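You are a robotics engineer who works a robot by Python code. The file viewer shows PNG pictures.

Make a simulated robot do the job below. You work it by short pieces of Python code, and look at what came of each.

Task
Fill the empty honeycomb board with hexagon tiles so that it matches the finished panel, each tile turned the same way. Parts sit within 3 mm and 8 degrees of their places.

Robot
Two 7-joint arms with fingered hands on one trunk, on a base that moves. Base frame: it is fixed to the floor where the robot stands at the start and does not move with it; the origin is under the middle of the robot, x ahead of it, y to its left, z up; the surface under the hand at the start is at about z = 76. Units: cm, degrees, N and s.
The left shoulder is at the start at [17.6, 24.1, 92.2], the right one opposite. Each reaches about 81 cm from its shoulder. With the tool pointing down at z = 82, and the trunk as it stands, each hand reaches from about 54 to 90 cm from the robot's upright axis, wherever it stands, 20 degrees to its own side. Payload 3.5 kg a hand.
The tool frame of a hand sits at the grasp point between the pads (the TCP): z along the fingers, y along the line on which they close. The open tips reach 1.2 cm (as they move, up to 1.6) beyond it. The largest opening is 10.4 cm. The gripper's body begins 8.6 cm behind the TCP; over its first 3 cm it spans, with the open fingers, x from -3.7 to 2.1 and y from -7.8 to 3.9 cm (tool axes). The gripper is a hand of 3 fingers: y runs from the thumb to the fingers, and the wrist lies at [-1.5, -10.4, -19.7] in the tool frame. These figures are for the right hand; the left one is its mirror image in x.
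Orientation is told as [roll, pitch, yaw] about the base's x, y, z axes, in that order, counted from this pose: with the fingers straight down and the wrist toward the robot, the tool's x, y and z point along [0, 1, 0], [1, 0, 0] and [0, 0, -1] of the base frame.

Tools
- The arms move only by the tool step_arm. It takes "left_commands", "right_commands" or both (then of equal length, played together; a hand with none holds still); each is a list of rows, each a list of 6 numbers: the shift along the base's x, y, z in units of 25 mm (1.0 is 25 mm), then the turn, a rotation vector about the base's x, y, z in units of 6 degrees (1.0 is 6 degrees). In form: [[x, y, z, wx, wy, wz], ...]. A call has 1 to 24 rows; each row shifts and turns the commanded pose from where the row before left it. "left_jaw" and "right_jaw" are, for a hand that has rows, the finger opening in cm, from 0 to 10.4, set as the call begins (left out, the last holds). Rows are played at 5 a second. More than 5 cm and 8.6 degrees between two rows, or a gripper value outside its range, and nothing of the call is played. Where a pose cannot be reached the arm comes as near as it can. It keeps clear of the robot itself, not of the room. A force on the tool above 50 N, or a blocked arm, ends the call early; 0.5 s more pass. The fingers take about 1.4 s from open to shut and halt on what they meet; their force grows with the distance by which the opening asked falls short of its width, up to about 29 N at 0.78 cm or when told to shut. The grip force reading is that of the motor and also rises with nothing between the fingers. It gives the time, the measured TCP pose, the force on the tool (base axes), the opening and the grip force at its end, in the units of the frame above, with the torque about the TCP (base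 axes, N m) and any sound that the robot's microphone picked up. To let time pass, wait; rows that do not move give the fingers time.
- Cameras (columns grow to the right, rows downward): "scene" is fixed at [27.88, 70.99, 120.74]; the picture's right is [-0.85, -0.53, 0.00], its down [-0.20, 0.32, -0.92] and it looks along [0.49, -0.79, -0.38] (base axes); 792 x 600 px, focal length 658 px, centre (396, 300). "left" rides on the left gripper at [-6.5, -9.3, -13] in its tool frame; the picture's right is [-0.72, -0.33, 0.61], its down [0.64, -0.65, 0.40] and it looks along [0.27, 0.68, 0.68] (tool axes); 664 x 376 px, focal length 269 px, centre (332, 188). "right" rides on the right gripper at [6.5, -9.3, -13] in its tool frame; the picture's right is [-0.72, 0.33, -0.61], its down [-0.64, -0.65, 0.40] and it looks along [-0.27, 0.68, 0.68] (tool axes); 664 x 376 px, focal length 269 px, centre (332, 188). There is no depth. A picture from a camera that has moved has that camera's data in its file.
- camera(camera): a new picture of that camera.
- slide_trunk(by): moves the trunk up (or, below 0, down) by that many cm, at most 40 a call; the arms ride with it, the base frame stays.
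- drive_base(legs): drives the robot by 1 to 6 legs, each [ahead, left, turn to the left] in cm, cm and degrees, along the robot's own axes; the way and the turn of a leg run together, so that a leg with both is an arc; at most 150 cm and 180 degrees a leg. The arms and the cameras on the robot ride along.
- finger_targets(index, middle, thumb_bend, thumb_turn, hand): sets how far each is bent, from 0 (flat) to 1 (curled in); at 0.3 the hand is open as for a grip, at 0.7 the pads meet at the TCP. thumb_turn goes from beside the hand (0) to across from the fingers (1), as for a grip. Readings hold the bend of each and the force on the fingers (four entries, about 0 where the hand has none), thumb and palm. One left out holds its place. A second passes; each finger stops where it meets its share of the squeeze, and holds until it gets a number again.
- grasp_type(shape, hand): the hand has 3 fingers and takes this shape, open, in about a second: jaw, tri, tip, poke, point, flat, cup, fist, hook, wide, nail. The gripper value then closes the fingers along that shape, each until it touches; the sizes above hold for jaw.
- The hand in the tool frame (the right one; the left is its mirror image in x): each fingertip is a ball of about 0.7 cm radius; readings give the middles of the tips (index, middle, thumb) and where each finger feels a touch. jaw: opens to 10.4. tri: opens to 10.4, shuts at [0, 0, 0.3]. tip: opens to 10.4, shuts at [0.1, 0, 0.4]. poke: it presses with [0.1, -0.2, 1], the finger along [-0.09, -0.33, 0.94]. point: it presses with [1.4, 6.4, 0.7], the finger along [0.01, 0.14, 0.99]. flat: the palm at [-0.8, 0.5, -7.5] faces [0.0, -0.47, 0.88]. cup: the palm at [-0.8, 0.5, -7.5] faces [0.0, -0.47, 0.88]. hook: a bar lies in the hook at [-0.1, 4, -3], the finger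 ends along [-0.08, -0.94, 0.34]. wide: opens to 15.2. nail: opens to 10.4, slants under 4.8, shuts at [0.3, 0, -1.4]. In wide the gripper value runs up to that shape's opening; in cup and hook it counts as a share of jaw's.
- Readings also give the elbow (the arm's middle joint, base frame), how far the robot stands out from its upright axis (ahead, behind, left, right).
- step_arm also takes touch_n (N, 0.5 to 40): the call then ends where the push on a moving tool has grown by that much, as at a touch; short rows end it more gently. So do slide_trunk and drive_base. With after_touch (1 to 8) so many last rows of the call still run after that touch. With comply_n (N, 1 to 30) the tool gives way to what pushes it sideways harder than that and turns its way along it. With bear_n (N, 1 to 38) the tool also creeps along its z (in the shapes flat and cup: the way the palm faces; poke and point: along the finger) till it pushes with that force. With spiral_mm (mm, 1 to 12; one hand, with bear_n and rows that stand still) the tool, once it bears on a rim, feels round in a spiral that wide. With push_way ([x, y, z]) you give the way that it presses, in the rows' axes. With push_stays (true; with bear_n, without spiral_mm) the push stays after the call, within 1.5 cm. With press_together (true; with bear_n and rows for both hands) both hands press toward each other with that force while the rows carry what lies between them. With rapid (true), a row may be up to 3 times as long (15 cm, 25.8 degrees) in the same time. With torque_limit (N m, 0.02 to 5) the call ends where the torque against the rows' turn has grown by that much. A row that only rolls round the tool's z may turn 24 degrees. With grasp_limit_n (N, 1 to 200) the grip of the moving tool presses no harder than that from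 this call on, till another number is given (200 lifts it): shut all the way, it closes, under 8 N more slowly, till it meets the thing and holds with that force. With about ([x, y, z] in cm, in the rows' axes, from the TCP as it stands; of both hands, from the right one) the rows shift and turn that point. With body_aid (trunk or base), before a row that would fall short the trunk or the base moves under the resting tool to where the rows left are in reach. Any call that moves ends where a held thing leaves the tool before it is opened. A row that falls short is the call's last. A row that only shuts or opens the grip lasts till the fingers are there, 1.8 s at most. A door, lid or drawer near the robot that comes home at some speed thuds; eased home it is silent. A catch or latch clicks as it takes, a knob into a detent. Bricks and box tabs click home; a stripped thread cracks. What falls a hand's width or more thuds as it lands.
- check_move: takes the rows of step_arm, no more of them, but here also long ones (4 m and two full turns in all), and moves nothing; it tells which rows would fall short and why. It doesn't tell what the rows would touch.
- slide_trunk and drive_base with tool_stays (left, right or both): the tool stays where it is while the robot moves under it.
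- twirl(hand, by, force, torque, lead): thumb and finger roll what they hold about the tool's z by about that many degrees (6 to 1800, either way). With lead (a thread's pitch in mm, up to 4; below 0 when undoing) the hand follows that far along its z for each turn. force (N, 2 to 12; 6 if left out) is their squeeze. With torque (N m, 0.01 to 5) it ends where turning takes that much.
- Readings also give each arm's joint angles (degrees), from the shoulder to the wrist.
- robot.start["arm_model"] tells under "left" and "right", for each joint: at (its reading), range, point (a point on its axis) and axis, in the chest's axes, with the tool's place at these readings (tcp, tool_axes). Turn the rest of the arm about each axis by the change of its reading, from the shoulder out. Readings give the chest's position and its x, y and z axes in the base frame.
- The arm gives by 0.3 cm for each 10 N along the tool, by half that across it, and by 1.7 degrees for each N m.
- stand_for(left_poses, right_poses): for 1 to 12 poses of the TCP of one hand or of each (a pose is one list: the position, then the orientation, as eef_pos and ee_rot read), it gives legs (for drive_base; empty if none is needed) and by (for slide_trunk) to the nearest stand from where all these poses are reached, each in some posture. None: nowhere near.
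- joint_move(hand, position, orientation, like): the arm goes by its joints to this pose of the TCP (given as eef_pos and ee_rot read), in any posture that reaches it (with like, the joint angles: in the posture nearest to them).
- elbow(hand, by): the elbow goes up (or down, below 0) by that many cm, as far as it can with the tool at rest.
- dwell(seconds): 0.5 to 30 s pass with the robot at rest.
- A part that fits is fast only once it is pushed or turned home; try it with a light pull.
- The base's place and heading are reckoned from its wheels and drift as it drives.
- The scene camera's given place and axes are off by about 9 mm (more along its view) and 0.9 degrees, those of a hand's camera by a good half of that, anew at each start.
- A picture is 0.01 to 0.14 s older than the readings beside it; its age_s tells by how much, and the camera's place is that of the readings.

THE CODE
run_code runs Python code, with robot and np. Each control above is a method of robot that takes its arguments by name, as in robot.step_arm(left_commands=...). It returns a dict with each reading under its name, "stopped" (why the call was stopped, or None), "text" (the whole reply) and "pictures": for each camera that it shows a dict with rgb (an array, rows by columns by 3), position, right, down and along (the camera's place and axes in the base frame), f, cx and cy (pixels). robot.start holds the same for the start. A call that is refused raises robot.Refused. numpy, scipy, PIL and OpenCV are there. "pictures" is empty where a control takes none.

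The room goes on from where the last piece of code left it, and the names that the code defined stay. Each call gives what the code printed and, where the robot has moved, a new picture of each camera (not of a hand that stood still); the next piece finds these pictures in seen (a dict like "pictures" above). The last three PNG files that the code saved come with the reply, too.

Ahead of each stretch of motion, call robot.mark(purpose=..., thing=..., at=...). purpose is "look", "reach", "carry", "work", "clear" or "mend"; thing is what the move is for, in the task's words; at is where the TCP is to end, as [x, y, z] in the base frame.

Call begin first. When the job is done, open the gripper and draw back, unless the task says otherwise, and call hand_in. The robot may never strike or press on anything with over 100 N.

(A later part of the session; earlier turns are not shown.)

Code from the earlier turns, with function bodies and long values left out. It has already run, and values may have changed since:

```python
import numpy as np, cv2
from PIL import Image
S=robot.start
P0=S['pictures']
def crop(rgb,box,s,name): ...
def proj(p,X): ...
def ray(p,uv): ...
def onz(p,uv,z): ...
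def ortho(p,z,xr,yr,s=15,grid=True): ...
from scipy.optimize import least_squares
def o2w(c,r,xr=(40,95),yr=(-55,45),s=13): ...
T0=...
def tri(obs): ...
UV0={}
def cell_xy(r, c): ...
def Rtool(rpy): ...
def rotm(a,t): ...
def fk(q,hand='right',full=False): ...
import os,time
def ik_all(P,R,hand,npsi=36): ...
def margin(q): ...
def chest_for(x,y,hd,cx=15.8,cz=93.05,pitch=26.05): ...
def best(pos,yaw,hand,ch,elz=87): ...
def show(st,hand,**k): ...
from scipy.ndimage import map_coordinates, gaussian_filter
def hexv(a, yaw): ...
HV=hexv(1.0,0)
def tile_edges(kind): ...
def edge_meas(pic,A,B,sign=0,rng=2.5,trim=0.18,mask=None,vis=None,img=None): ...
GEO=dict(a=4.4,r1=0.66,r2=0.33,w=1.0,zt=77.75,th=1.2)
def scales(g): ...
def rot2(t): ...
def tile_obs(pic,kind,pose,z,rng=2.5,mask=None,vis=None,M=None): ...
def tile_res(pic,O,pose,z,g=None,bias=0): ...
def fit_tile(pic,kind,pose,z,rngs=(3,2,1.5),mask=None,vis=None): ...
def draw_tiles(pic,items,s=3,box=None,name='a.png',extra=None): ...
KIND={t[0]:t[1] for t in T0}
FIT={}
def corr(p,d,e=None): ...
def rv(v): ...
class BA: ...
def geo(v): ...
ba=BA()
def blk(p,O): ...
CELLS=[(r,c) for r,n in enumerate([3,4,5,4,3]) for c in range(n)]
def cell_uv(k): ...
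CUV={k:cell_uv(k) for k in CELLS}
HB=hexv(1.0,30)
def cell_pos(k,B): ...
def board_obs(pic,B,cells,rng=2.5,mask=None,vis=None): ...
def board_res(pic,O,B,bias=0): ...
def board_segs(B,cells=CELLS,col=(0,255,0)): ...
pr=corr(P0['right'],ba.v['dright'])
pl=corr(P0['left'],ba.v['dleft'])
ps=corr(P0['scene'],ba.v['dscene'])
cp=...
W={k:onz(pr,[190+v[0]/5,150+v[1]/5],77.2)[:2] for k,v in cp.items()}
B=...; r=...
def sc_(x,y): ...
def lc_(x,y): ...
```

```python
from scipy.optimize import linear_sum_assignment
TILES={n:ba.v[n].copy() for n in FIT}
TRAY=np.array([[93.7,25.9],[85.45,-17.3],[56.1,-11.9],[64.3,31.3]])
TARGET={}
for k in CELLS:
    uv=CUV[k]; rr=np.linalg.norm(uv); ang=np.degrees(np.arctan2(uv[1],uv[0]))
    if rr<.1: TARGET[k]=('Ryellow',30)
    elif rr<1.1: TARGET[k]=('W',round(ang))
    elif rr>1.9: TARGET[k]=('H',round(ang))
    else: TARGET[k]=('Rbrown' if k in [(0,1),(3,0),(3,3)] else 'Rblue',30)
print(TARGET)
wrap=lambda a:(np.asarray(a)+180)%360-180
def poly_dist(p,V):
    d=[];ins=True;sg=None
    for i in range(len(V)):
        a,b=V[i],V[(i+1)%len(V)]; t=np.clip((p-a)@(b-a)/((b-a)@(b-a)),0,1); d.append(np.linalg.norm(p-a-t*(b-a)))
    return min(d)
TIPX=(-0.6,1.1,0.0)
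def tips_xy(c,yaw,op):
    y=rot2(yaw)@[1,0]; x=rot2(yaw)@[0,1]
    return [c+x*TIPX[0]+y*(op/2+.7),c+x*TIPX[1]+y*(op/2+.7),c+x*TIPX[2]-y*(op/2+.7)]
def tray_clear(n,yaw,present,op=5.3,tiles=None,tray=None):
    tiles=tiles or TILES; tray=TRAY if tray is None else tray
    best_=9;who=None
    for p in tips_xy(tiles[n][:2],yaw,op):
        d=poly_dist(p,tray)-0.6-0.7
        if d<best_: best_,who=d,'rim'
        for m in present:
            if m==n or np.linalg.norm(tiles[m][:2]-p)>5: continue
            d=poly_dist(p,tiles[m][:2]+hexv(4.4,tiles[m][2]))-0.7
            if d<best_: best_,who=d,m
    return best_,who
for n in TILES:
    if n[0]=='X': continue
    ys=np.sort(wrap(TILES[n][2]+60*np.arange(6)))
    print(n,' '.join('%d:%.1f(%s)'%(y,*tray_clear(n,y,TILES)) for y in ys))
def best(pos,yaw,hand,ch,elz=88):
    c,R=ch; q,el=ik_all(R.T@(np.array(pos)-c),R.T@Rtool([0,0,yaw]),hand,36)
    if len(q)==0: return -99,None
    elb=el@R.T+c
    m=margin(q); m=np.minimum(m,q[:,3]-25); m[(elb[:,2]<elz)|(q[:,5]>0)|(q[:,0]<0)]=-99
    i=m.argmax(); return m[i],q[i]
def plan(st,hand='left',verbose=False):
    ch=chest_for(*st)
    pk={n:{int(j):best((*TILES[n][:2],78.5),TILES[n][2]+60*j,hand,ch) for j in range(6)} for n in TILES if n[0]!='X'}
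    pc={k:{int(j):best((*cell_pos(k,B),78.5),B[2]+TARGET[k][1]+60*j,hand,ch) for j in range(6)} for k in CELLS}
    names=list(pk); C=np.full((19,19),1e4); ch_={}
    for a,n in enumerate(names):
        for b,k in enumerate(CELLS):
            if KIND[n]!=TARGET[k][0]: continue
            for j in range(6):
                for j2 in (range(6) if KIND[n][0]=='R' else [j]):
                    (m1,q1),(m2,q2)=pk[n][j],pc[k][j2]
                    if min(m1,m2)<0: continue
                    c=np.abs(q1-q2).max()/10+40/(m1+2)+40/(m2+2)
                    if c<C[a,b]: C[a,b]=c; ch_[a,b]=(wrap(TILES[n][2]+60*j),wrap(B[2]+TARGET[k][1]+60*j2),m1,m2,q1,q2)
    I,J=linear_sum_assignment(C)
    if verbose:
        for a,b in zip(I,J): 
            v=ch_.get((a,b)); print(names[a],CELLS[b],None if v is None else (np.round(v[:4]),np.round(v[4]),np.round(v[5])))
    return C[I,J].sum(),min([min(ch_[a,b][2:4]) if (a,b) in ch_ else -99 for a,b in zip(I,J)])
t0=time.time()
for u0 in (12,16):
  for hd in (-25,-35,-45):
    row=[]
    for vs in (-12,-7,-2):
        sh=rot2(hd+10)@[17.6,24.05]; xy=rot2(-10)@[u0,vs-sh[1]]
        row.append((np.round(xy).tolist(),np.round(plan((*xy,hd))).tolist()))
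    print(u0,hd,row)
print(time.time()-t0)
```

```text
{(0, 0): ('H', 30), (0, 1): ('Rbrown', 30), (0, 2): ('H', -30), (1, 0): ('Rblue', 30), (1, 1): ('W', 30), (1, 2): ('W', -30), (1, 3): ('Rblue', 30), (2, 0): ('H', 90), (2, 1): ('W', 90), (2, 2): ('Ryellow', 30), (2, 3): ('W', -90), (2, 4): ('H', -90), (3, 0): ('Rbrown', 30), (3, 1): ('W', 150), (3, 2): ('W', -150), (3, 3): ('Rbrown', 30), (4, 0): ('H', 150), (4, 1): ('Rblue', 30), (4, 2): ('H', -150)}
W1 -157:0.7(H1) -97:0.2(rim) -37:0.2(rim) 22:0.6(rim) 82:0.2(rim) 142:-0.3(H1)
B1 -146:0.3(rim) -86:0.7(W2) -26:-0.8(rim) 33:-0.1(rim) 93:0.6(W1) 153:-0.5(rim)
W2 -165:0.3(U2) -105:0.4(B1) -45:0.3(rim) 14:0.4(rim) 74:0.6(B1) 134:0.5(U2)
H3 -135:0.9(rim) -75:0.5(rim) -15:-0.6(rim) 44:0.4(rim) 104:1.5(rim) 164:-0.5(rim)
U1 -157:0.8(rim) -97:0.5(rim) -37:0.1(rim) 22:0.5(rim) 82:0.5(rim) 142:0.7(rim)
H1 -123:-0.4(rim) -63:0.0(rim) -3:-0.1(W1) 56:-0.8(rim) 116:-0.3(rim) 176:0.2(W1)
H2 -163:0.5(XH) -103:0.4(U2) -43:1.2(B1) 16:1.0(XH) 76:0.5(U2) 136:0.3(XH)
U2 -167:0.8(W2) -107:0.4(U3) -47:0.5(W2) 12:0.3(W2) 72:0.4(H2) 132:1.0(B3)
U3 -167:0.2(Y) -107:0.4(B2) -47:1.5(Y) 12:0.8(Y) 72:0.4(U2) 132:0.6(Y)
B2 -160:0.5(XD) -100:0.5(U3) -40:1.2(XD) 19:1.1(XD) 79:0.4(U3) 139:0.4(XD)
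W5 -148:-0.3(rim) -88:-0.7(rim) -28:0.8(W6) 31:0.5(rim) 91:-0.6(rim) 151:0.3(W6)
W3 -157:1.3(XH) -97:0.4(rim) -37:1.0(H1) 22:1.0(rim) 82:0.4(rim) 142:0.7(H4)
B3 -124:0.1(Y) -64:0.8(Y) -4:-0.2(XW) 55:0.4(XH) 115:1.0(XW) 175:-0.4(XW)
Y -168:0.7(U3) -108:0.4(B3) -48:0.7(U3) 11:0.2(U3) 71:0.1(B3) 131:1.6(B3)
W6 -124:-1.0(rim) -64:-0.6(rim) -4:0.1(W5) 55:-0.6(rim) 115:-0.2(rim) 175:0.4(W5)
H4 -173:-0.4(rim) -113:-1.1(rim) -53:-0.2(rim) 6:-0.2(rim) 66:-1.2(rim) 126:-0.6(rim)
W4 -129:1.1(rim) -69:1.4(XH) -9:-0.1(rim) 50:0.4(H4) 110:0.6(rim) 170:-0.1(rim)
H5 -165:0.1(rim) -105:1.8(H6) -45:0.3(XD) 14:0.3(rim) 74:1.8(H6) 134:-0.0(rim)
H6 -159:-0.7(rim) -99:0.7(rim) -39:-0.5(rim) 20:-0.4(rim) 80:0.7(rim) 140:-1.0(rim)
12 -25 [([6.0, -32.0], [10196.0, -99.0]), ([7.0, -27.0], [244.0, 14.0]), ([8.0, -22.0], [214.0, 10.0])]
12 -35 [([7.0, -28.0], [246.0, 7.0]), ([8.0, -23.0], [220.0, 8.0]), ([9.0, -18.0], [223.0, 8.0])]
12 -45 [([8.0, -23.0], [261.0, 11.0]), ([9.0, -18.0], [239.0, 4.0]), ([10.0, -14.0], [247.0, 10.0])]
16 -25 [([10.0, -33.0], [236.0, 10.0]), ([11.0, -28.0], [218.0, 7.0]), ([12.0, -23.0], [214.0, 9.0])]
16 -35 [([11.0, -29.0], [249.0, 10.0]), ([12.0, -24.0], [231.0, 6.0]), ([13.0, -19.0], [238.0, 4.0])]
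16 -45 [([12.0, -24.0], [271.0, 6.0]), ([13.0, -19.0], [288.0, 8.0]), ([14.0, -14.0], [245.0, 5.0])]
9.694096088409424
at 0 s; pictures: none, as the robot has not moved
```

```python
def plan(st,hand='left',verbose=False,ch=None,todo=None,cells=None,present=None):
    ch=ch or chest_for(*st)
    names=todo or [n for n in TILES if n[0]!='X']; cells=cells or CELLS
    pk={n:{int(j):best((*TILES[n][:2],78.5),TILES[n][2]+60*j,hand,ch) for j in range(6)} for n in names}
    pc={k:{int(j):best((*cell_pos(k,B),78.5),B[2]+TARGET[k][1]+60*j,hand,ch) for j in range(6)} for k in cells}
    C=np.full((len(names),len(cells)),1e4); ch_={}
    for a,n in enumerate(names):
        cl=[tray_clear(n,TILES[n][2]+60*j,[m for m in TILES if m[0]=='X'])[0] for j in range(6)]
        for b,k in enumerate(cells):
            if KIND[n]!=TARGET[k][0]: continue
            for j in range(6):
                for j2 in (range(6) if KIND[n][0]=='R' else [j]):
                    (m1,q1),(m2,q2)=pk[n][j],pc[k][j2]
                    if min(m1,m2)<0: continue
                    y1,y2=wrap(TILES[n][2]+60*j),wrap(B[2]+TARGET[k][1]+60*j2)
                    c=abs(y1-y2)/15+(abs(y1+10)/45)**2+(abs(y2+60)/45)**2+60/(m1+2)+60/(m2+2)+60*max(0,0.25-cl[j])**2+5*max(0,0.25-cl[j])
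                    if c<C[a,b]: C[a,b]=c; ch_[a,b]=(y1,y2,m1,m2,q1,q2,cl[j],j,j2)
    I,J=linear_sum_assignment(C)
    if verbose:
        for a,b in zip(I,J): 
            v=ch_.get((a,b)); print(names[a],cells[b],None if v is None else (np.round(v[:4]).tolist(),round(v[6],2),np.round(v[4]).tolist(),np.round(v[5]).tolist()))
        return {names[a]:(cells[b],ch_[a,b][7],ch_[a,b][8]) for a,b in zip(I,J)}
    return C[I,J].sum(),min([min(ch_[a,b][2:4]) if (a,b) in ch_ else -99 for a,b in zip(I,J)])
for u0 in (10,12,14):
  for hd in (-15,-22,-30):
    row=[]
    for vs in (-7,-3,1,5):
        sh=rot2(hd+10)@[17.6,24.05]; xy=rot2(-10)@[u0,vs-sh[1]]
        row.append((np.round(xy).tolist(),np.round(plan((*xy,hd))).tolist()))
    print(u0,hd,row)
PL=plan((9,-23,-25),verbose=True)
```

```text
10 -15 [([5.0, -31.0], [10240.0, -99.0]), ([5.0, -27.0], [174.0, 9.0]), ([6.0, -23.0], [30132.0, -99.0]), ([7.0, -19.0], [30168.0, -99.0])]
10 -22 [([5.0, -28.0], [183.0, 8.0]), ([6.0, -24.0], [165.0, 6.0]), ([7.0, -20.0], [175.0, 5.0]), ([7.0, -16.0], [30137.0, -99.0])]
10 -30 [([6.0, -25.0], [184.0, 3.0]), ([6.0, -21.0], [180.0, 0.0]), ([7.0, -17.0], [198.0, 6.0]), ([8.0, -13.0], [10193.0, -99.0])]
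12 -15 [([7.0, -31.0], [191.0, 3.0]), ([7.0, -27.0], [170.0, 7.0]), ([8.0, -23.0], [213.0, 1.0]), ([9.0, -19.0], [30152.0, -99.0])]
12 -22 [([7.0, -29.0], [185.0, 4.0]), ([8.0, -25.0], [176.0, 2.0]), ([9.0, -21.0], [191.0, 0.0]), ([9.0, -17.0], [20173.0, -99.0])]
12 -30 [([8.0, -25.0], [206.0, 6.0]), ([8.0, -21.0], [197.0, 7.0]), ([9.0, -17.0], [201.0, 7.0]), ([10.0, -13.0], [212.0, 7.0])]
14 -15 [([9.0, -31.0], [184.0, 5.0]), ([9.0, -27.0], [176.0, 3.0]), ([10.0, -24.0], [204.0, 2.0]), ([11.0, -20.0], [30157.0, -99.0])]
14 -22 [([9.0, -29.0], [203.0, 0.0]), ([10.0, -25.0], [200.0, 8.0]), ([11.0, -21.0], [207.0, 10.0]), ([11.0, -17.0], [10202.0, -99.0])]
14 -30 [([10.0, -26.0], [210.0, 9.0]), ([10.0, -22.0], [204.0, 5.0]), ([11.0, -18.0], [207.0, 4.0]), ([12.0, -14.0], [210.0, 6.0])]
W1 (3, 2) ([23.0, -100.0, 43.0, 45.0], np.float64(0.56), [127.0, 25.0, 88.0, 68.0, -72.0, -66.0, -52.0], [118.0, 22.0, -81.0, 98.0, 92.0, -63.0, 1.0])
B1 (3, 0) ([93.0, 20.0, 33.0, 17.0], np.float64(1.89), [123.0, 11.0, 87.0, 58.0, -123.0, -71.0, 53.0], [147.0, 15.0, -108.0, 115.0, 89.0, -98.0, 139.0])
W2 (1, 1) ([-45.0, -40.0, 43.0, 42.0], np.float64(0.34), [8.0, 96.0, 23.0, 68.0, 118.0, -68.0, -43.0], [128.0, 27.0, -94.0, 99.0, 68.0, -71.0, 63.0])
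H3 (0, 2) ([44.0, -40.0, 20.0, 29.0], np.float64(0.44), [148.0, 71.0, -118.0, 103.0, 63.0, -95.0, 96.0], [125.0, 6.0, -93.0, 65.0, 72.0, -66.0, 50.0])
U1 (1, 3) ([-38.0, -40.0, 39.0, 26.0], np.float64(0.15), [76.0, 75.0, -31.0, 105.0, 79.0, -75.0, 10.0], [123.0, 3.0, -88.0, 72.0, 65.0, -73.0, 59.0])
H1 (4, 0) ([-3.0, -40.0, 45.0, 10.0], np.float64(1.17), [113.0, 102.0, -75.0, 70.0, 93.0, -65.0, -11.0], [118.0, 27.0, -77.0, 134.0, 63.0, -99.0, 87.0])
H2 (0, 0) ([17.0, -40.0, 41.0, 46.0], np.float64(1.03), [121.0, 106.0, -82.0, 99.0, 69.0, -72.0, 36.0], [123.0, 30.0, -89.0, 91.0, 69.0, -69.0, 50.0])
U2 (1, 0) ([-47.0, -40.0, 45.0, 36.0], np.float64(7.0), [96.0, 102.0, -64.0, 85.0, 117.0, -68.0, -41.0], [126.0, 39.0, -91.0, 108.0, 68.0, -72.0, 59.0])
U3 (4, 1) ([-47.0, -40.0, 45.0, 21.0], np.float64(6.99), [99.0, 102.0, -66.0, 99.0, 111.0, -64.0, -27.0], [129.0, 16.0, -89.0, 123.0, 66.0, -88.0, 93.0])
B2 (0, 1) ([-41.0, -40.0, 32.0, 42.0], np.float64(1.23), [98.0, 100.0, -63.0, 112.0, 98.0, -61.0, -2.0], [125.0, 19.0, -92.0, 80.0, 70.0, -67.0, 51.0])
W5 (1, 2) ([-29.0, -40.0, 16.0, 38.0], np.float64(1.07), [27.0, 83.0, 16.0, 128.0, 75.0, -77.0, 33.0], [122.0, 15.0, -87.0, 88.0, 64.0, -76.0, 61.0])
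W3 (2, 3) ([22.0, -40.0, 37.0, 33.0], np.float64(1.02), [130.0, 23.0, 85.0, 97.0, -66.0, -78.0, -78.0], [126.0, 10.0, -90.0, 92.0, 65.0, -78.0, 71.0])
B3 (3, 3) ([-65.0, -40.0, 36.0, 26.0], np.float64(1.55), [99.0, 110.0, -69.0, 90.0, 128.0, -76.0, -62.0], [129.0, 3.0, -92.0, 94.0, 66.0, -80.0, 81.0])
Y (2, 2) ([-49.0, -40.0, 33.0, 38.0], np.float64(1.59), [128.0, 112.0, -86.0, 111.0, 107.0, -72.0, -26.0], [132.0, 21.0, -97.0, 105.0, 69.0, -73.0, 75.0])
W6 (3, 1) ([176.0, 80.0, 8.0, 6.0], np.float64(1.05), [156.0, -15.0, 132.0, 97.0, -151.0, -93.0, 148.0], [151.0, -14.0, -128.0, 69.0, 134.0, -103.0, 166.0])
H4 (2, 4) ([-54.0, -40.0, 26.0, 20.0], np.float64(-0.19), [100.0, 113.0, -73.0, 59.0, 131.0, -89.0, -80.0], [126.0, -3.0, -91.0, 76.0, 66.0, -75.0, 68.0])
W4 (2, 1) ([-70.0, -40.0, 27.0, 28.0], np.float64(1.39), [93.0, 116.0, -71.0, 75.0, 137.0, -87.0, -85.0], [121.0, 34.0, -84.0, 116.0, 64.0, -82.0, 69.0])
H5 (4, 2) ([-46.0, -40.0, 12.0, 28.0], np.float64(0.31), [157.0, 0.0, 98.0, 132.0, -97.0, -89.0, -149.0], [131.0, 5.0, -91.0, 109.0, 67.0, -85.0, 92.0])
H6 (2, 0) ([-99.0, -100.0, 18.0, 39.0], np.float64(0.68), [151.0, 105.0, -106.0, 126.0, 122.0, -86.0, -48.0], [113.0, 48.0, -74.0, 105.0, 103.0, -68.0, -19.0])
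at 0 s; pictures: none, as the robot has not moved
```

```python
def best(pos,yaw,hand,ch,elz=88):
    c,R=ch; q,el=ik_all(R.T@(np.array(pos)-c),R.T@Rtool([0,0,yaw]),hand,48)
    if len(q)==0: return -99,None
    elb=el@R.T+c
    m=margin(q); m=np.minimum(m,q[:,3]-25); m[(elb[:,2]<elz)|(q[:,5]>0)|(q[:,0]<40)|(q[:,2]>0)|(q[:,4]<0)]=-99
    i=m.argmax(); return m[i],q[i]
for u0 in (6,8,10,12):
  for hd in (-15,-22,-30):
    row=[]
    for vs in (-8,-5,-2,1):
        sh=rot2(hd+10)@[17.6,24.05]; xy=rot2(-10)@[u0,vs-sh[1]]
        row.append((np.round(xy).tolist(),np.round(plan((*xy,hd))).tolist()))
    print(u0,hd,row)
PL=plan((5,-24,-22),verbose=True)
```

```text
6 -15 [([1.0, -31.0], [30143.0, -99.0]), ([1.0, -28.0], [20170.0, -99.0]), ([2.0, -25.0], [30162.0, -99.0]), ([2.0, -22.0], [40129.0, -99.0])]
6 -22 [([1.0, -28.0], [10252.0, -99.0]), ([2.0, -26.0], [10168.0, -99.0]), ([2.0, -23.0], [10156.0, -99.0]), ([3.0, -20.0], [20154.0, -99.0])]
6 -30 [([2.0, -25.0], [10233.0, -99.0]), ([2.0, -22.0], [175.0, 10.0]), ([3.0, -19.0], [160.0, 8.0]), ([3.0, -16.0], [10149.0, -99.0])]
8 -15 [([3.0, -31.0], [10260.0, -99.0]), ([3.0, -28.0], [10246.0, -99.0]), ([4.0, -25.0], [10174.0, -99.0]), ([4.0, -22.0], [30135.0, -99.0])]
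8 -22 [([3.0, -29.0], [10238.0, -99.0]), ([4.0, -26.0], [178.0, 7.0]), ([4.0, -23.0], [164.0, 10.0]), ([5.0, -20.0], [10158.0, -99.0])]
8 -30 [([4.0, -26.0], [186.0, 5.0]), ([4.0, -23.0], [166.0, 6.0]), ([5.0, -20.0], [164.0, 4.0]), ([5.0, -17.0], [169.0, 3.0])]
10 -15 [([5.0, -32.0], [10245.0, -99.0]), ([5.0, -29.0], [198.0, 1.0]), ([6.0, -26.0], [176.0, 7.0]), ([6.0, -23.0], [30132.0, -99.0])]
10 -22 [([5.0, -29.0], [10166.0, -99.0]), ([6.0, -26.0], [172.0, 7.0]), ([6.0, -23.0], [171.0, 5.0]), ([7.0, -20.0], [175.0, 5.0])]
10 -30 [([6.0, -26.0], [186.0, 4.0]), ([6.0, -23.0], [177.0, 2.0]), ([7.0, -20.0], [188.0, 0.0]), ([7.0, -17.0], [199.0, 6.0])]
12 -15 [([7.0, -32.0], [10188.0, -99.0]), ([7.0, -29.0], [174.0, 6.0]), ([8.0, -26.0], [181.0, 7.0]), ([8.0, -23.0], [212.0, 1.0])]
12 -22 [([7.0, -30.0], [186.0, 4.0]), ([7.0, -27.0], [173.0, 3.0]), ([8.0, -24.0], [179.0, 1.0]), ([9.0, -21.0], [191.0, 0.0])]
12 -30 [([8.0, -26.0], [209.0, 0.0]), ([8.0, -23.0], [209.0, 4.0]), ([9.0, -20.0], [199.0, 8.0]), ([9.0, -17.0], [202.0, 5.0])]
W1 (2, 3) ([23.0, -40.0, 24.0, 30.0], np.float64(0.56), [88.0, 65.0, -14.0, 49.0, 39.0, -79.0, 9.0], [125.0, 7.0, -90.0, 83.0, 66.0, -73.0, 63.0])
B1 (3, 0) ([33.0, 20.0, 42.0, 22.0], np.float64(-0.1), [127.0, 75.0, -92.0, 67.0, 62.0, -73.0, 49.0], [148.0, 14.0, -112.0, 109.0, 87.0, -93.0, 131.0])
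W2 (1, 1) ([-45.0, -40.0, 24.0, 45.0], np.float64(0.34), [92.0, 64.0, -23.0, 49.0, 78.0, -90.0, -48.0], [123.0, 23.0, -88.0, 88.0, 68.0, -70.0, 52.0])
H3 (0, 2) ([44.0, -40.0, 25.0, 21.0], np.float64(0.44), [140.0, 62.0, -112.0, 89.0, 64.0, -90.0, 91.0], [123.0, -2.0, -91.0, 47.0, 75.0, -63.0, 36.0])
U1 (1, 0) ([-38.0, -40.0, 49.0, 45.0], np.float64(0.15), [112.0, 71.0, -73.0, 92.0, 86.0, -66.0, 5.0], [123.0, 34.0, -87.0, 97.0, 69.0, -70.0, 49.0])
H1 (4, 0) ([-3.0, -40.0, 30.0, 16.0], np.float64(1.17), [62.0, 78.0, -1.0, 55.0, 71.0, -77.0, -17.0], [116.0, 29.0, -77.0, 128.0, 61.0, -93.0, 77.0])
H2 (0, 0) ([17.0, -40.0, 49.0, 47.0], np.float64(1.03), [59.0, 98.0, -30.0, 88.0, 76.0, -63.0, 37.0], [120.0, 24.0, -85.0, 77.0, 70.0, -67.0, 39.0])
U2 (1, 3) ([-47.0, -40.0, 40.0, 20.0], np.float64(7.0), [88.0, 87.0, -48.0, 71.0, 109.0, -75.0, -42.0], [122.0, -3.0, -87.0, 59.0, 67.0, -69.0, 48.0])
U3 (4, 1) ([-47.0, -40.0, 46.0, 27.0], np.float64(6.99), [116.0, 89.0, -78.0, 86.0, 107.0, -69.0, -29.0], [124.0, 18.0, -85.0, 117.0, 63.0, -88.0, 82.0])
B2 (0, 1) ([-41.0, -40.0, 43.0, 35.0], np.float64(1.23), [76.0, 86.0, -36.0, 101.0, 93.0, -67.0, -6.0], [125.0, 12.0, -93.0, 65.0, 75.0, -63.0, 40.0])
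W5 (1, 2) ([-29.0, -40.0, 28.0, 34.0], np.float64(1.07), [81.0, 79.0, -39.0, 116.0, 75.0, -75.0, 28.0], [123.0, 11.0, -88.0, 76.0, 67.0, -70.0, 52.0])
W3 (3, 2) ([22.0, -100.0, 43.0, 42.0], np.float64(1.02), [125.0, 104.0, -84.0, 88.0, 70.0, -71.0, 28.0], [126.0, 19.0, -93.0, 87.0, 107.0, -55.0, -12.0])
B3 (3, 3) ([-65.0, -40.0, 35.0, 25.0], np.float64(1.55), [88.0, 98.0, -55.0, 78.0, 125.0, -80.0, -62.0], [127.0, 2.0, -91.0, 87.0, 66.0, -77.0, 72.0])
Y (2, 2) ([-49.0, -40.0, 43.0, 42.0], np.float64(1.59), [123.0, 101.0, -84.0, 101.0, 108.0, -69.0, -28.0], [125.0, 19.0, -90.0, 96.0, 66.0, -73.0, 64.0])
W6 (3, 1) ([-4.0, -100.0, 8.0, 47.0], np.float64(2.14), [70.0, 82.0, -27.0, 136.0, 65.0, -91.0, 65.0], [114.0, 30.0, -76.0, 97.0, 97.0, -67.0, -11.0])
H4 (2, 4) ([-54.0, -40.0, 20.0, 17.0], np.float64(-0.19), [99.0, 98.0, -62.0, 45.0, 121.0, -94.0, -80.0], [124.0, -6.0, -89.0, 66.0, 66.0, -73.0, 58.0])
W4 (2, 1) ([-70.0, -40.0, 26.0, 38.0], np.float64(1.39), [79.0, 104.0, -55.0, 64.0, 135.0, -89.0, -85.0], [126.0, 31.0, -90.0, 106.0, 67.0, -73.0, 62.0])
H5 (4, 2) ([-46.0, -40.0, 20.0, 29.0], np.float64(0.31), [139.0, 112.0, -93.0, 124.0, 100.0, -73.0, -11.0], [129.0, 6.0, -91.0, 104.0, 66.0, -82.0, 83.0])
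H6 (2, 0) ([-99.0, -100.0, 29.0, 47.0], np.float64(0.68), [125.0, 94.0, -87.0, 115.0, 125.0, -80.0, -55.0], [123.0, 43.0, -89.0, 92.0, 114.0, -64.0, -32.0])
at 0 s; pictures: none, as the robot has not moved
```

```python
ST=(5,-22.5,-25)
PL=plan(ST,verbose=True)
def to_now(p,yaw): return np.r_[rot2(-ST[2])@(np.array(p[:2])-ST[:2]),p[2]],yaw-ST[2]
def chk(poses,start):
    p0,y0=start; rows=[]
    for p,y in poses:
        rows.append([*((np.array(p)-p0)/2.5),0,0,(y-y0)/6]); p0,y0=np.array(p),y
    return robot.check_move(left_commands=np.array(rows).tolist())['text']
for n,(k,j,j2) in PL.items():
    y1=float(wrap(TILES[n][2]+60*j)); y2=float(wrap(B[2]+TARGET[k][1]+60*j2)); t=TILES[n][:2]; c=cell_pos(k,B)
    seq=[((*B[:2],83),-40),((*t,83),y1),((*t,78.2),y1),((*t,83),y1),((*c,83),y2),((*c,78.4),y2),((*c,83),y2)]
    print(n,k,round(y1),round(y2),chk([to_now(*s) for s in seq],(np.array(S['left_eef_pos']),0)).split('\nleft fingertips')[0][:400])
```

```text
W1 (3, 2) ([23.0, -100.0, 28.0, 45.0], np.float64(0.56), [81.0, 72.0, -15.0, 53.0, 46.0, -78.0, 13.0], [122.0, 22.0, -87.0, 89.0, 101.0, -58.0, -9.0])
B1 (3, 0) ([33.0, 20.0, 38.0, 21.0], np.float64(-0.1), [113.0, 79.0, -74.0, 70.0, 57.0, -77.0, 48.0], [149.0, 15.0, -114.0, 109.0, 89.0, -92.0, 132.0])
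W2 (1, 1) ([-45.0, -40.0, 28.0, 45.0], np.float64(0.34), [88.0, 71.0, -26.0, 53.0, 86.0, -86.0, -45.0], [124.0, 26.0, -90.0, 90.0, 68.0, -70.0, 54.0])
H3 (0, 2) ([44.0, -40.0, 24.0, 25.0], np.float64(0.44), [146.0, 65.0, -119.0, 91.0, 65.0, -90.0, 92.0], [121.0, 2.0, -87.0, 50.0, 70.0, -66.0, 37.0])
U1 (4, 1) ([-38.0, -40.0, 50.0, 26.0], np.float64(0.15), [114.0, 75.0, -77.0, 94.0, 86.0, -65.0, 7.0], [125.0, 20.0, -86.0, 118.0, 63.0, -88.0, 84.0])
H1 (4, 0) ([-3.0, -40.0, 34.0, 15.0], np.float64(1.17), [112.0, 93.0, -72.0, 59.0, 91.0, -66.0, -14.0], [117.0, 31.0, -78.0, 129.0, 62.0, -94.0, 79.0])
H2 (0, 0) ([17.0, -40.0, 48.0, 48.0], np.float64(1.03), [96.0, 99.0, -62.0, 90.0, 72.0, -67.0, 36.0], [122.0, 27.0, -88.0, 79.0, 71.0, -67.0, 41.0])
U2 (1, 3) ([-47.0, -40.0, 45.0, 24.0], np.float64(7.0), [65.0, 95.0, -33.0, 74.0, 116.0, -70.0, -43.0], [123.0, 1.0, -89.0, 61.0, 68.0, -69.0, 50.0])
U3 (1, 0) ([-47.0, -40.0, 50.0, 45.0], np.float64(6.99), [59.0, 97.0, -29.0, 89.0, 114.0, -62.0, -31.0], [124.0, 37.0, -90.0, 99.0, 69.0, -69.0, 51.0])
B2 (0, 1) ([-41.0, -40.0, 41.0, 39.0], np.float64(1.23), [56.0, 94.0, -22.0, 103.0, 99.0, -60.0, -5.0], [122.0, 16.0, -88.0, 68.0, 71.0, -66.0, 41.0])
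W5 (1, 2) ([-29.0, -40.0, 26.0, 37.0], np.float64(1.07), [70.0, 82.0, -28.0, 118.0, 75.0, -74.0, 29.0], [124.0, 14.0, -91.0, 78.0, 68.0, -69.0, 54.0])
W3 (2, 3) ([22.0, -40.0, 38.0, 33.0], np.float64(1.02), [119.0, 109.0, -80.0, 90.0, 71.0, -70.0, 29.0], [126.0, 10.0, -92.0, 84.0, 67.0, -73.0, 64.0])
B3 (3, 3) ([-65.0, -40.0, 37.0, 27.0], np.float64(1.55), [94.0, 103.0, -62.0, 81.0, 126.0, -78.0, -62.0], [128.0, 4.0, -92.0, 88.0, 67.0, -76.0, 74.0])
Y (2, 2) ([-49.0, -40.0, 41.0, 42.0], np.float64(1.59), [117.0, 105.0, -79.0, 103.0, 109.0, -68.0, -28.0], [127.0, 22.0, -92.0, 97.0, 67.0, -73.0, 65.0])
W6 (3, 1) ([-4.0, -100.0, 6.0, 45.0], np.float64(2.14), [48.0, 85.0, -4.0, 138.0, 65.0, -91.0, 66.0], [115.0, 33.0, -78.0, 99.0, 97.0, -65.0, -10.0])
H4 (2, 4) ([-54.0, -40.0, 24.0, 20.0], np.float64(-0.19), [93.0, 104.0, -64.0, 49.0, 129.0, -90.0, -81.0], [125.0, -3.0, -91.0, 67.0, 67.0, -72.0, 60.0])
W4 (2, 1) ([-70.0, -40.0, 27.0, 36.0], np.float64(1.39), [84.0, 109.0, -63.0, 67.0, 137.0, -88.0, -85.0], [120.0, 34.0, -84.0, 108.0, 64.0, -78.0, 61.0])
H5 (4, 2) ([-46.0, -40.0, 18.0, 31.0], np.float64(0.31), [133.0, 116.0, -88.0, 126.0, 101.0, -72.0, -10.0], [130.0, 8.0, -93.0, 104.0, 67.0, -81.0, 85.0])
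H6 (2, 0) ([-99.0, -100.0, 27.0, 48.0], np.float64(0.68), [113.0, 98.0, -76.0, 117.0, 126.0, -79.0, -55.0], [117.0, 45.0, -81.0, 94.0, 109.0, -67.0, -28.0])
W1 (3, 2) 23 -100 every row is in reach
B1 (3, 0) 33 20 every row is in reach
W2 (1, 1) -45 -40 every row is in reach
H3 (0, 2) 44 -40 every row is in reach
U1 (4, 1) -38 -40 every row is in reach
H1 (4, 0) -3 -40 every row is in reach
H2 (0, 0) 17 -40 every row is in reach
U2 (1, 3) -47 -40 every row is in reach
U3 (1, 0) -47 -40 every row is in reach
B2 (0, 1) -41 -40 every row is in reach
W5 (1, 2) -29 -40 every row is in reach
W3 (2, 3) 22 -40 every row is in reach
B3 (3, 3) -65 -40 every row is in reach
Y (2, 2) -49 -40 every row is in reach
W6 (3, 1) -4 -100 every row is in reach
H4 (2, 4) -54 -40 every row is in reach
W4 (2, 1) -70 -40 every row is in reach
H5 (4, 2) -46 -40 every row is in reach
H6 (2, 0) -99 -100 every row is in reach
at 0 s; pictures: scene
```

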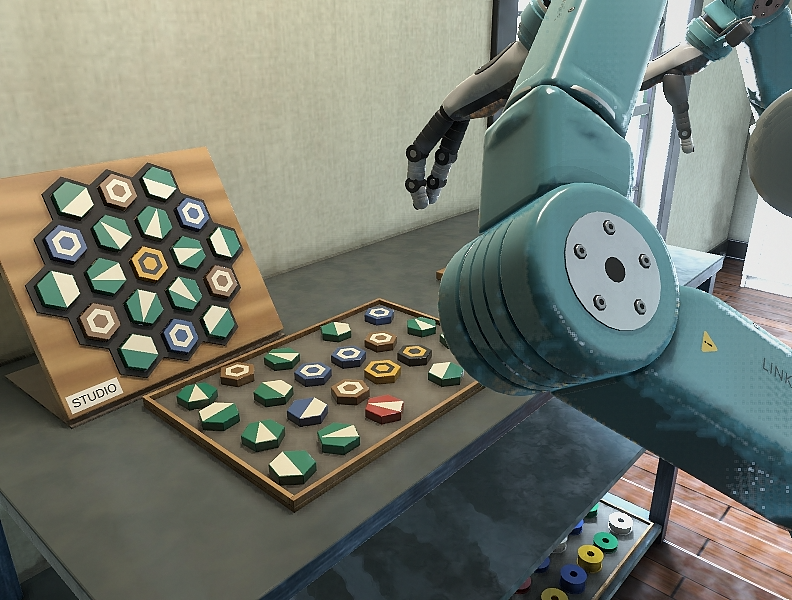

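```python
LOG=[]
def brief(r):
    print('t',r['t'],'pos',r['left_eef_pos'],'rot',r['left_ee_rot'],'F',r['left_force'],'w',r['left_grip_width'],'gf',r['left_grip_force'],'stop',r['stopped'])
    print('   tips',r['left_fingertips'],'ff',r['left_finger forces'],'q',r['left_joint angles'],'elb',r['left_elbow'],'chest',r['chest position'])
end=np.array(ST[:2])+rot2(ST[2])@np.array(S['left_eef_pos'][:2])
robot.mark(purpose='reach',thing='hexagon tiles and honeycomb board',at=[float(end[0]),float(end[1]),106.3])
r=robot.drive_base(legs=[[9.8,-21.1,-25]]); LOG.append(r); print(r['text'])
```

```text
t: 2.0
left_eef_pos: [59.65, -28.75, 106.26]
left_ee_rot: [-0.1, 0.0, -24.6]
left_force: [-0.2, 1.1, -0.7]
left_moment: [-0.02, 0.01, -0.03]
left_grip_width: 10.37
left_grip_force: 0.0
left_shape: jaw
left_bend: [0.3, 0.3, 0.3, 0.97]
left_finger forces: [0.0, 0.0, 0.0, 0.0, 0.0, 0.1]
left_fingertips: [[-0.67, 5.81, 0.32], [1.12, 5.92, 0.46], [-0.01, -5.88, 0.23]]
left_joint angles: [151.9, 36.7, -63.9, 100.0, 93.7, -115.2, 63.9]
left_elbow: [56.43, -1.87, 108.24]
right_eef_pos: [36.89, -69.85, 105.28]
right_ee_rot: [0.0, 0.0, -24.5]
right_force: [-0.3, -0.5, -0.3]
right_moment: [0.0, -0.04, -0.02]
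right_grip_width: 10.36
right_grip_force: 0.1
right_shape: jaw
right_bend: [0.3, 0.3, 0.3, 0.97]
right_finger forces: [0.1, 0.0, 0.0, 0.1, 0.0, 0.1]
right_fingertips: [[0.52, 5.88, 0.34], [-1.12, 5.86, 0.37], [0.02, -5.91, 0.21]]
right_joint angles: [155.1, 59.2, -65.0, 107.0, 99.5, -115.2, 50.2]
right_elbow: [13.12, -79.87, 104.13]
trunk travel left (down, up): [-2.5, 72.9]
robot x, y, heading: [5.54, -22.83, -24.5]
stands out: [59.4, 24.0, 47.4, 55.9]
chest position: [19.85, -29.26, 93.09]
chest axes: [[0.8172, -0.3731, -0.4392], [0.4154, 0.9097, 0.0002], [0.3995, -0.1826, 0.8984]]
at 2 s; pictures: scene, right, left
```

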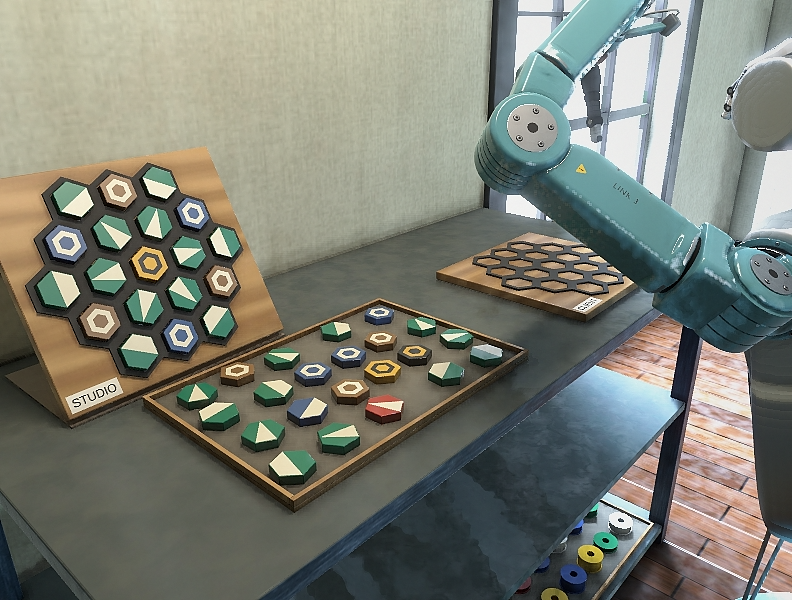

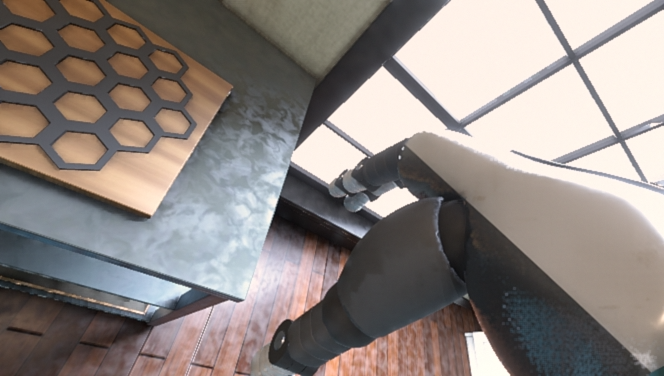

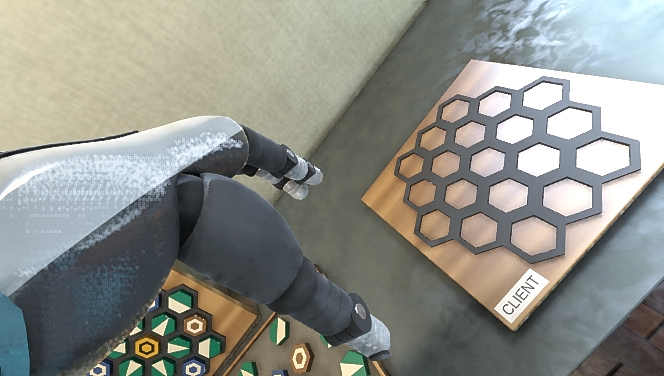

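```python
P1=seen
def polymask(polys,shape=(376,664),grow=4):
    m=np.zeros(shape,np.uint8)
    for p in polys: cv2.fillPoly(m,[np.array(p,np.int32)],1)
    return cv2.dilate(m,np.ones((2*grow+1,2*grow+1),np.uint8))>0
M_OPEN=polymask([[(0,150),(130,128),(222,113),(250,126),(300,152),(325,172),(320,188),(300,202),(258,180),(240,176),(275,205),(305,258),(335,282),(365,298),(392,335),(390,362),(365,362),(310,335),(255,300),(178,262),(150,310),(85,376),(0,376)]])
M_R=M_OPEN[:,::-1].copy()
def drifted(p,dr):
    R=np.eye(3);R[:2,:2]=rot2(dr[2]); q=dict(p); q['position']=R@p['position']+np.r_[dr[:2],0]
    for k in ('right','down','along'): q[k]=R@p[k]
    return q
old=ba; ba=BA()
ba.add('geo',old.v['geo'],[.2,.05,.05,.05,1]); ba.add('B',B,[3,3,3,1,.3,.3,.1]); ba.add('drift',[0,0,0],[1.5,1.5,1.5])
for c in P0:
    ba.add('d'+c,old.v['d'+c],[1,1,1,.8,.8,.8] if c=='scene' else [.3,.3,.4,.3,.3,.3],np.zeros(6)); ba.add('b'+c,old.v['b'+c],.3,[0]); ba.add('bb'+c,[0],.2)
for n in TILES: ba.add(n,TILES[n],[5,5,50])
VIEWS={}
def add_view(name,pic,cam,tiles,cells,mask,pre=False,esig=(.03,.03,.03,.06,.06,.06)):
    VIEWS[name]=dict(pic=pic,cam=cam,tiles=list(tiles),cells=list(cells),mask=mask,pre=pre,blocks=[],placed=[])
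    ba.add('e'+name,np.zeros(6),esig if cam!='scene' else 1e-4)
def vcam(name,d=None,e=None,dr=None):
    V=VIEWS[name]; q=corr(V['pic'],ba.v['d'+V['cam']] if d is None else d,ba.v['e'+name] if e is None else e)
    return drifted(q,ba.v['drift'] if dr is None else dr) if V['pre'] else q
def mk_blocks(name,TO,BO):
    V=VIEWS[name]; c=V['cam']; bl=[]; ex=['drift'] if V['pre'] else []
    for n,O in TO.items():
        if len(O)>=4: bl.append((['d'+c,'e'+name,n,'geo','b'+c]+ex,lambda d,e,t,g,b,dr=None,O=O: tile_res(vcam(name,d,e,dr),O,t,g[4],geo(g),b[0])))
    if BO is not None and len(BO)>=6: bl.append((['d'+c,'e'+name,'B','bb'+c]+ex,lambda d,e,Bv,b,dr=None,O=BO: board_res(vcam(name,d,e,dr),O,Bv,b[0])))
    V['blocks']=bl; V['TO']=TO; V['BO']=BO
def observe(name,rng=1.5,free=False):
    V=VIEWS[name]; q=vcam(name); TO={}
    for n in V['tiles']:
        if free: TO[n]=fit_tile(q,KIND[n],ba.v[n],GEO['zt'],(rng,2,1.5),V['mask'])[2]
        else: TO[n]=tile_obs(q,KIND[n],ba.v[n],GEO['zt'],rng,V['mask'])
    BO=None
    if V['cells']:
        Bv=ba.v['B'].copy(); BO=board_obs(q,Bv,V['cells'],rng,V['mask'],V.get('vis'))
        if free and len(BO)>10:
            for g in (rng,2,1.5):
                r=least_squares(lambda b:board_res(q,BO,np.r_[b,Bv[3:]]),Bv[:3],loss='soft_l1',f_scale=.5); Bv[:3]=r.x; BO=board_obs(q,Bv,V['cells'],g,V['mask'],V.get('vis'))
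    mk_blocks(name,TO,BO)
def solve(it=4,free=None):
    global B
    ba.blocks=[b for V in VIEWS.values() for b in V['blocks']]+EXTRA; out=ba.solve(it,free=free); GEO.update(geo(ba.v['geo'])); B=ba.v['B'].copy()
    for n in TILES: TILES[n]=ba.v[n].copy()
    return out
EXTRA=[]
def overlay(name,fn='a.png',s=2.4,box=None):
    V=VIEWS[name]; draw_tiles(vcam(name),[(KIND[n],ba.v[n],GEO['zt']) for n in V['tiles']],s,box,fn,board_segs(ba.v['B'],V['cells']))
add_view('l0',P0['left'],'left',TILES,[],M_OPEN,True)
add_view('r0',P0['right'],'right',[n for n in TILES if 'right' in FIT[n]],list(cp),M_R,True)
add_view('s1',P1['scene'],'scene',TILES,[k for k in CELLS if k not in [(4,2),(3,3),(4,1),(2,4)]],None)
add_view('l1',P1['left'],'left',[],CELLS,M_OPEN)
add_view('r1',P1['right'],'right',[],CELLS,M_R)
for v,f in zip(['s1','l1','r1'],'abc'): overlay(v,f+'.png',*{'s1':(5,(400,210,660,400)),'l1':(4,(350,50,664,330)),'r1':(5,(0,0,250,220))}[v])
```

```text
at 2 s; pictures: a.png, b.png, c.png
```

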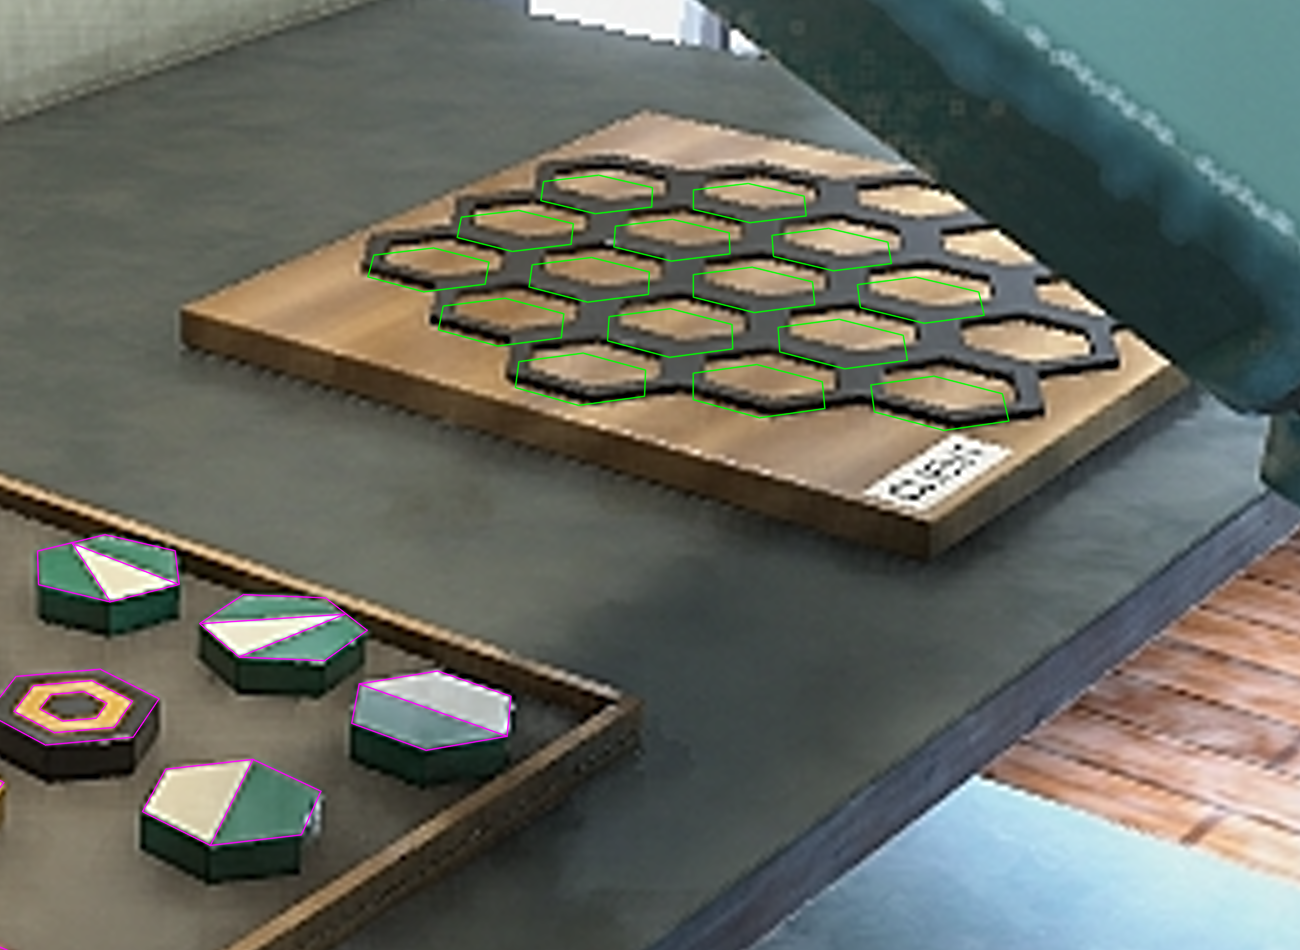

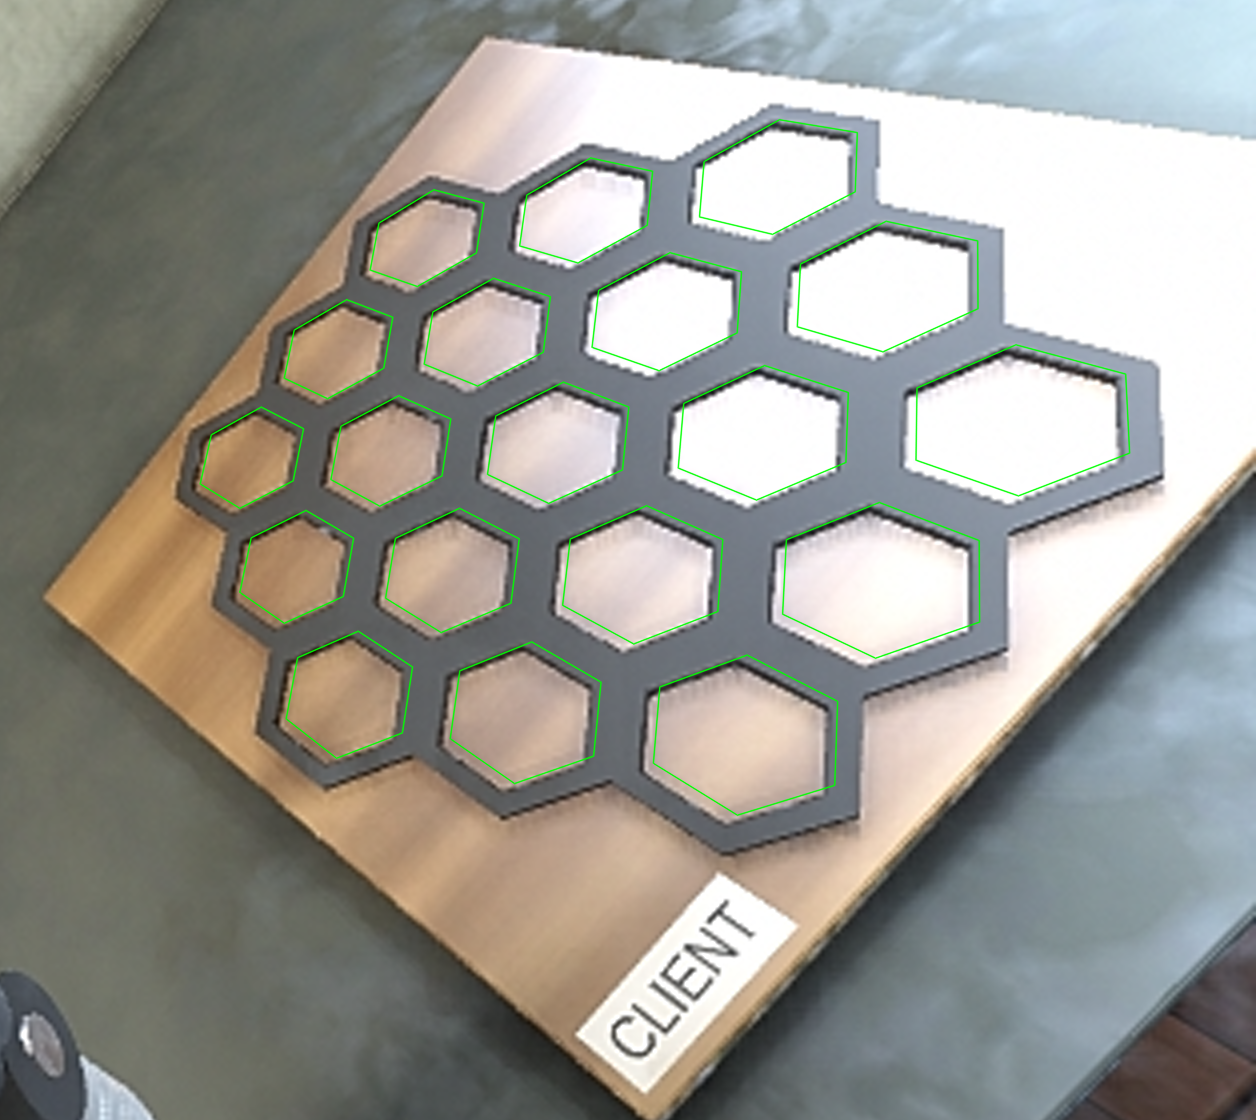

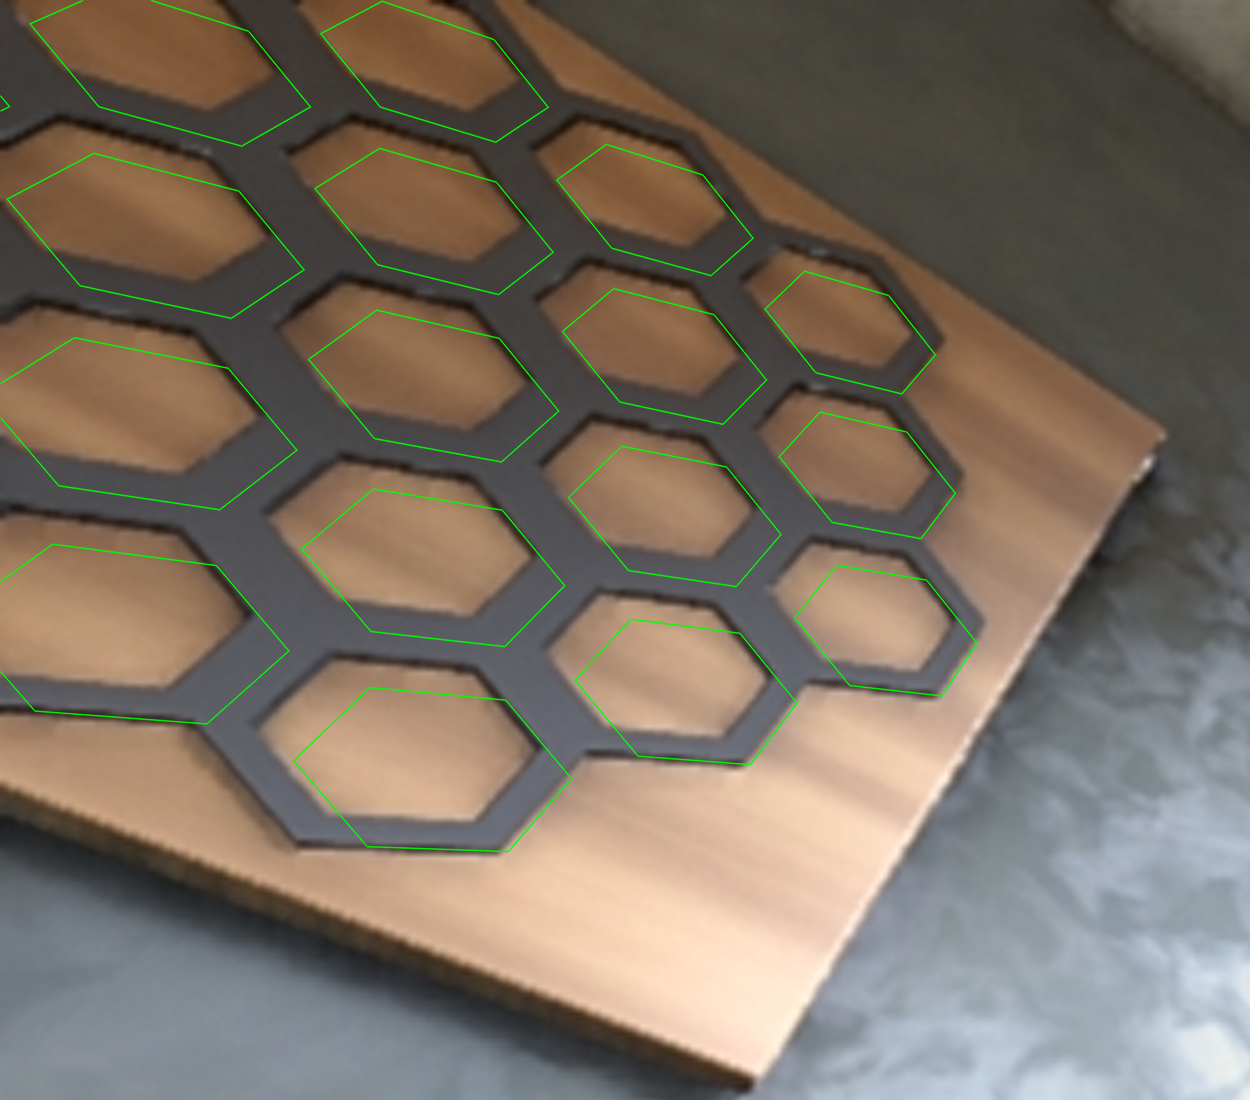

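```python
observe('l0',2);observe('r0',2);observe('s1',3,True);observe('l1',4,True);observe('r1',8,True)
print(solve(6))
for i in range(2):
    for v in VIEWS: observe(v,1.5)
    print(solve(4))
def report(keys=None):
    for k in (keys or ['geo','B','drift','dleft','dright','dscene','bleft','bbleft']): print(k,np.round(ba.v[k],3),np.round(ba.sd.get(k,0),3))
report(); report(['Y'])
overlay('l1','a.png',4,(350,50,664,330))
```

```text
(1328, np.float64(0.09884816685864228))
(1349, np.float64(0.0968177783304746))
(1347, np.float64(0.094598303583065))
geo [ 4.366  0.689  0.389  0.982 78.053] [0.027 0.002 0.003 0.011 0.327]
B [ 65.329 -47.504 -10.014  78.122   6.217   4.528   0.266] [0.282 0.233 0.184 0.328 0.038 0.031 0.018]
drift [ 0.39   0.274 -0.035] [0.167 0.269 0.084]
dleft [ 0.317  0.431 -0.195 -0.128  0.048  0.39 ] [0.216 0.21  0.253 0.125 0.097 0.132]
dright [ 0.294 -0.29   0.378  0.435  0.342  0.091] [0.237 0.227 0.261 0.125 0.094 0.131]
dscene [-0.32  -0.491 -0.25  -0.224  0.185  0.434] [0.49  0.308 0.627 0.033 0.177 0.077]
bleft [0.183] [0.027]
bbleft [-0.019] [0.061]
Y [71.377  4.566 11.141] [0.331 0.346 1.683]
at 2 s; pictures: a.png
```

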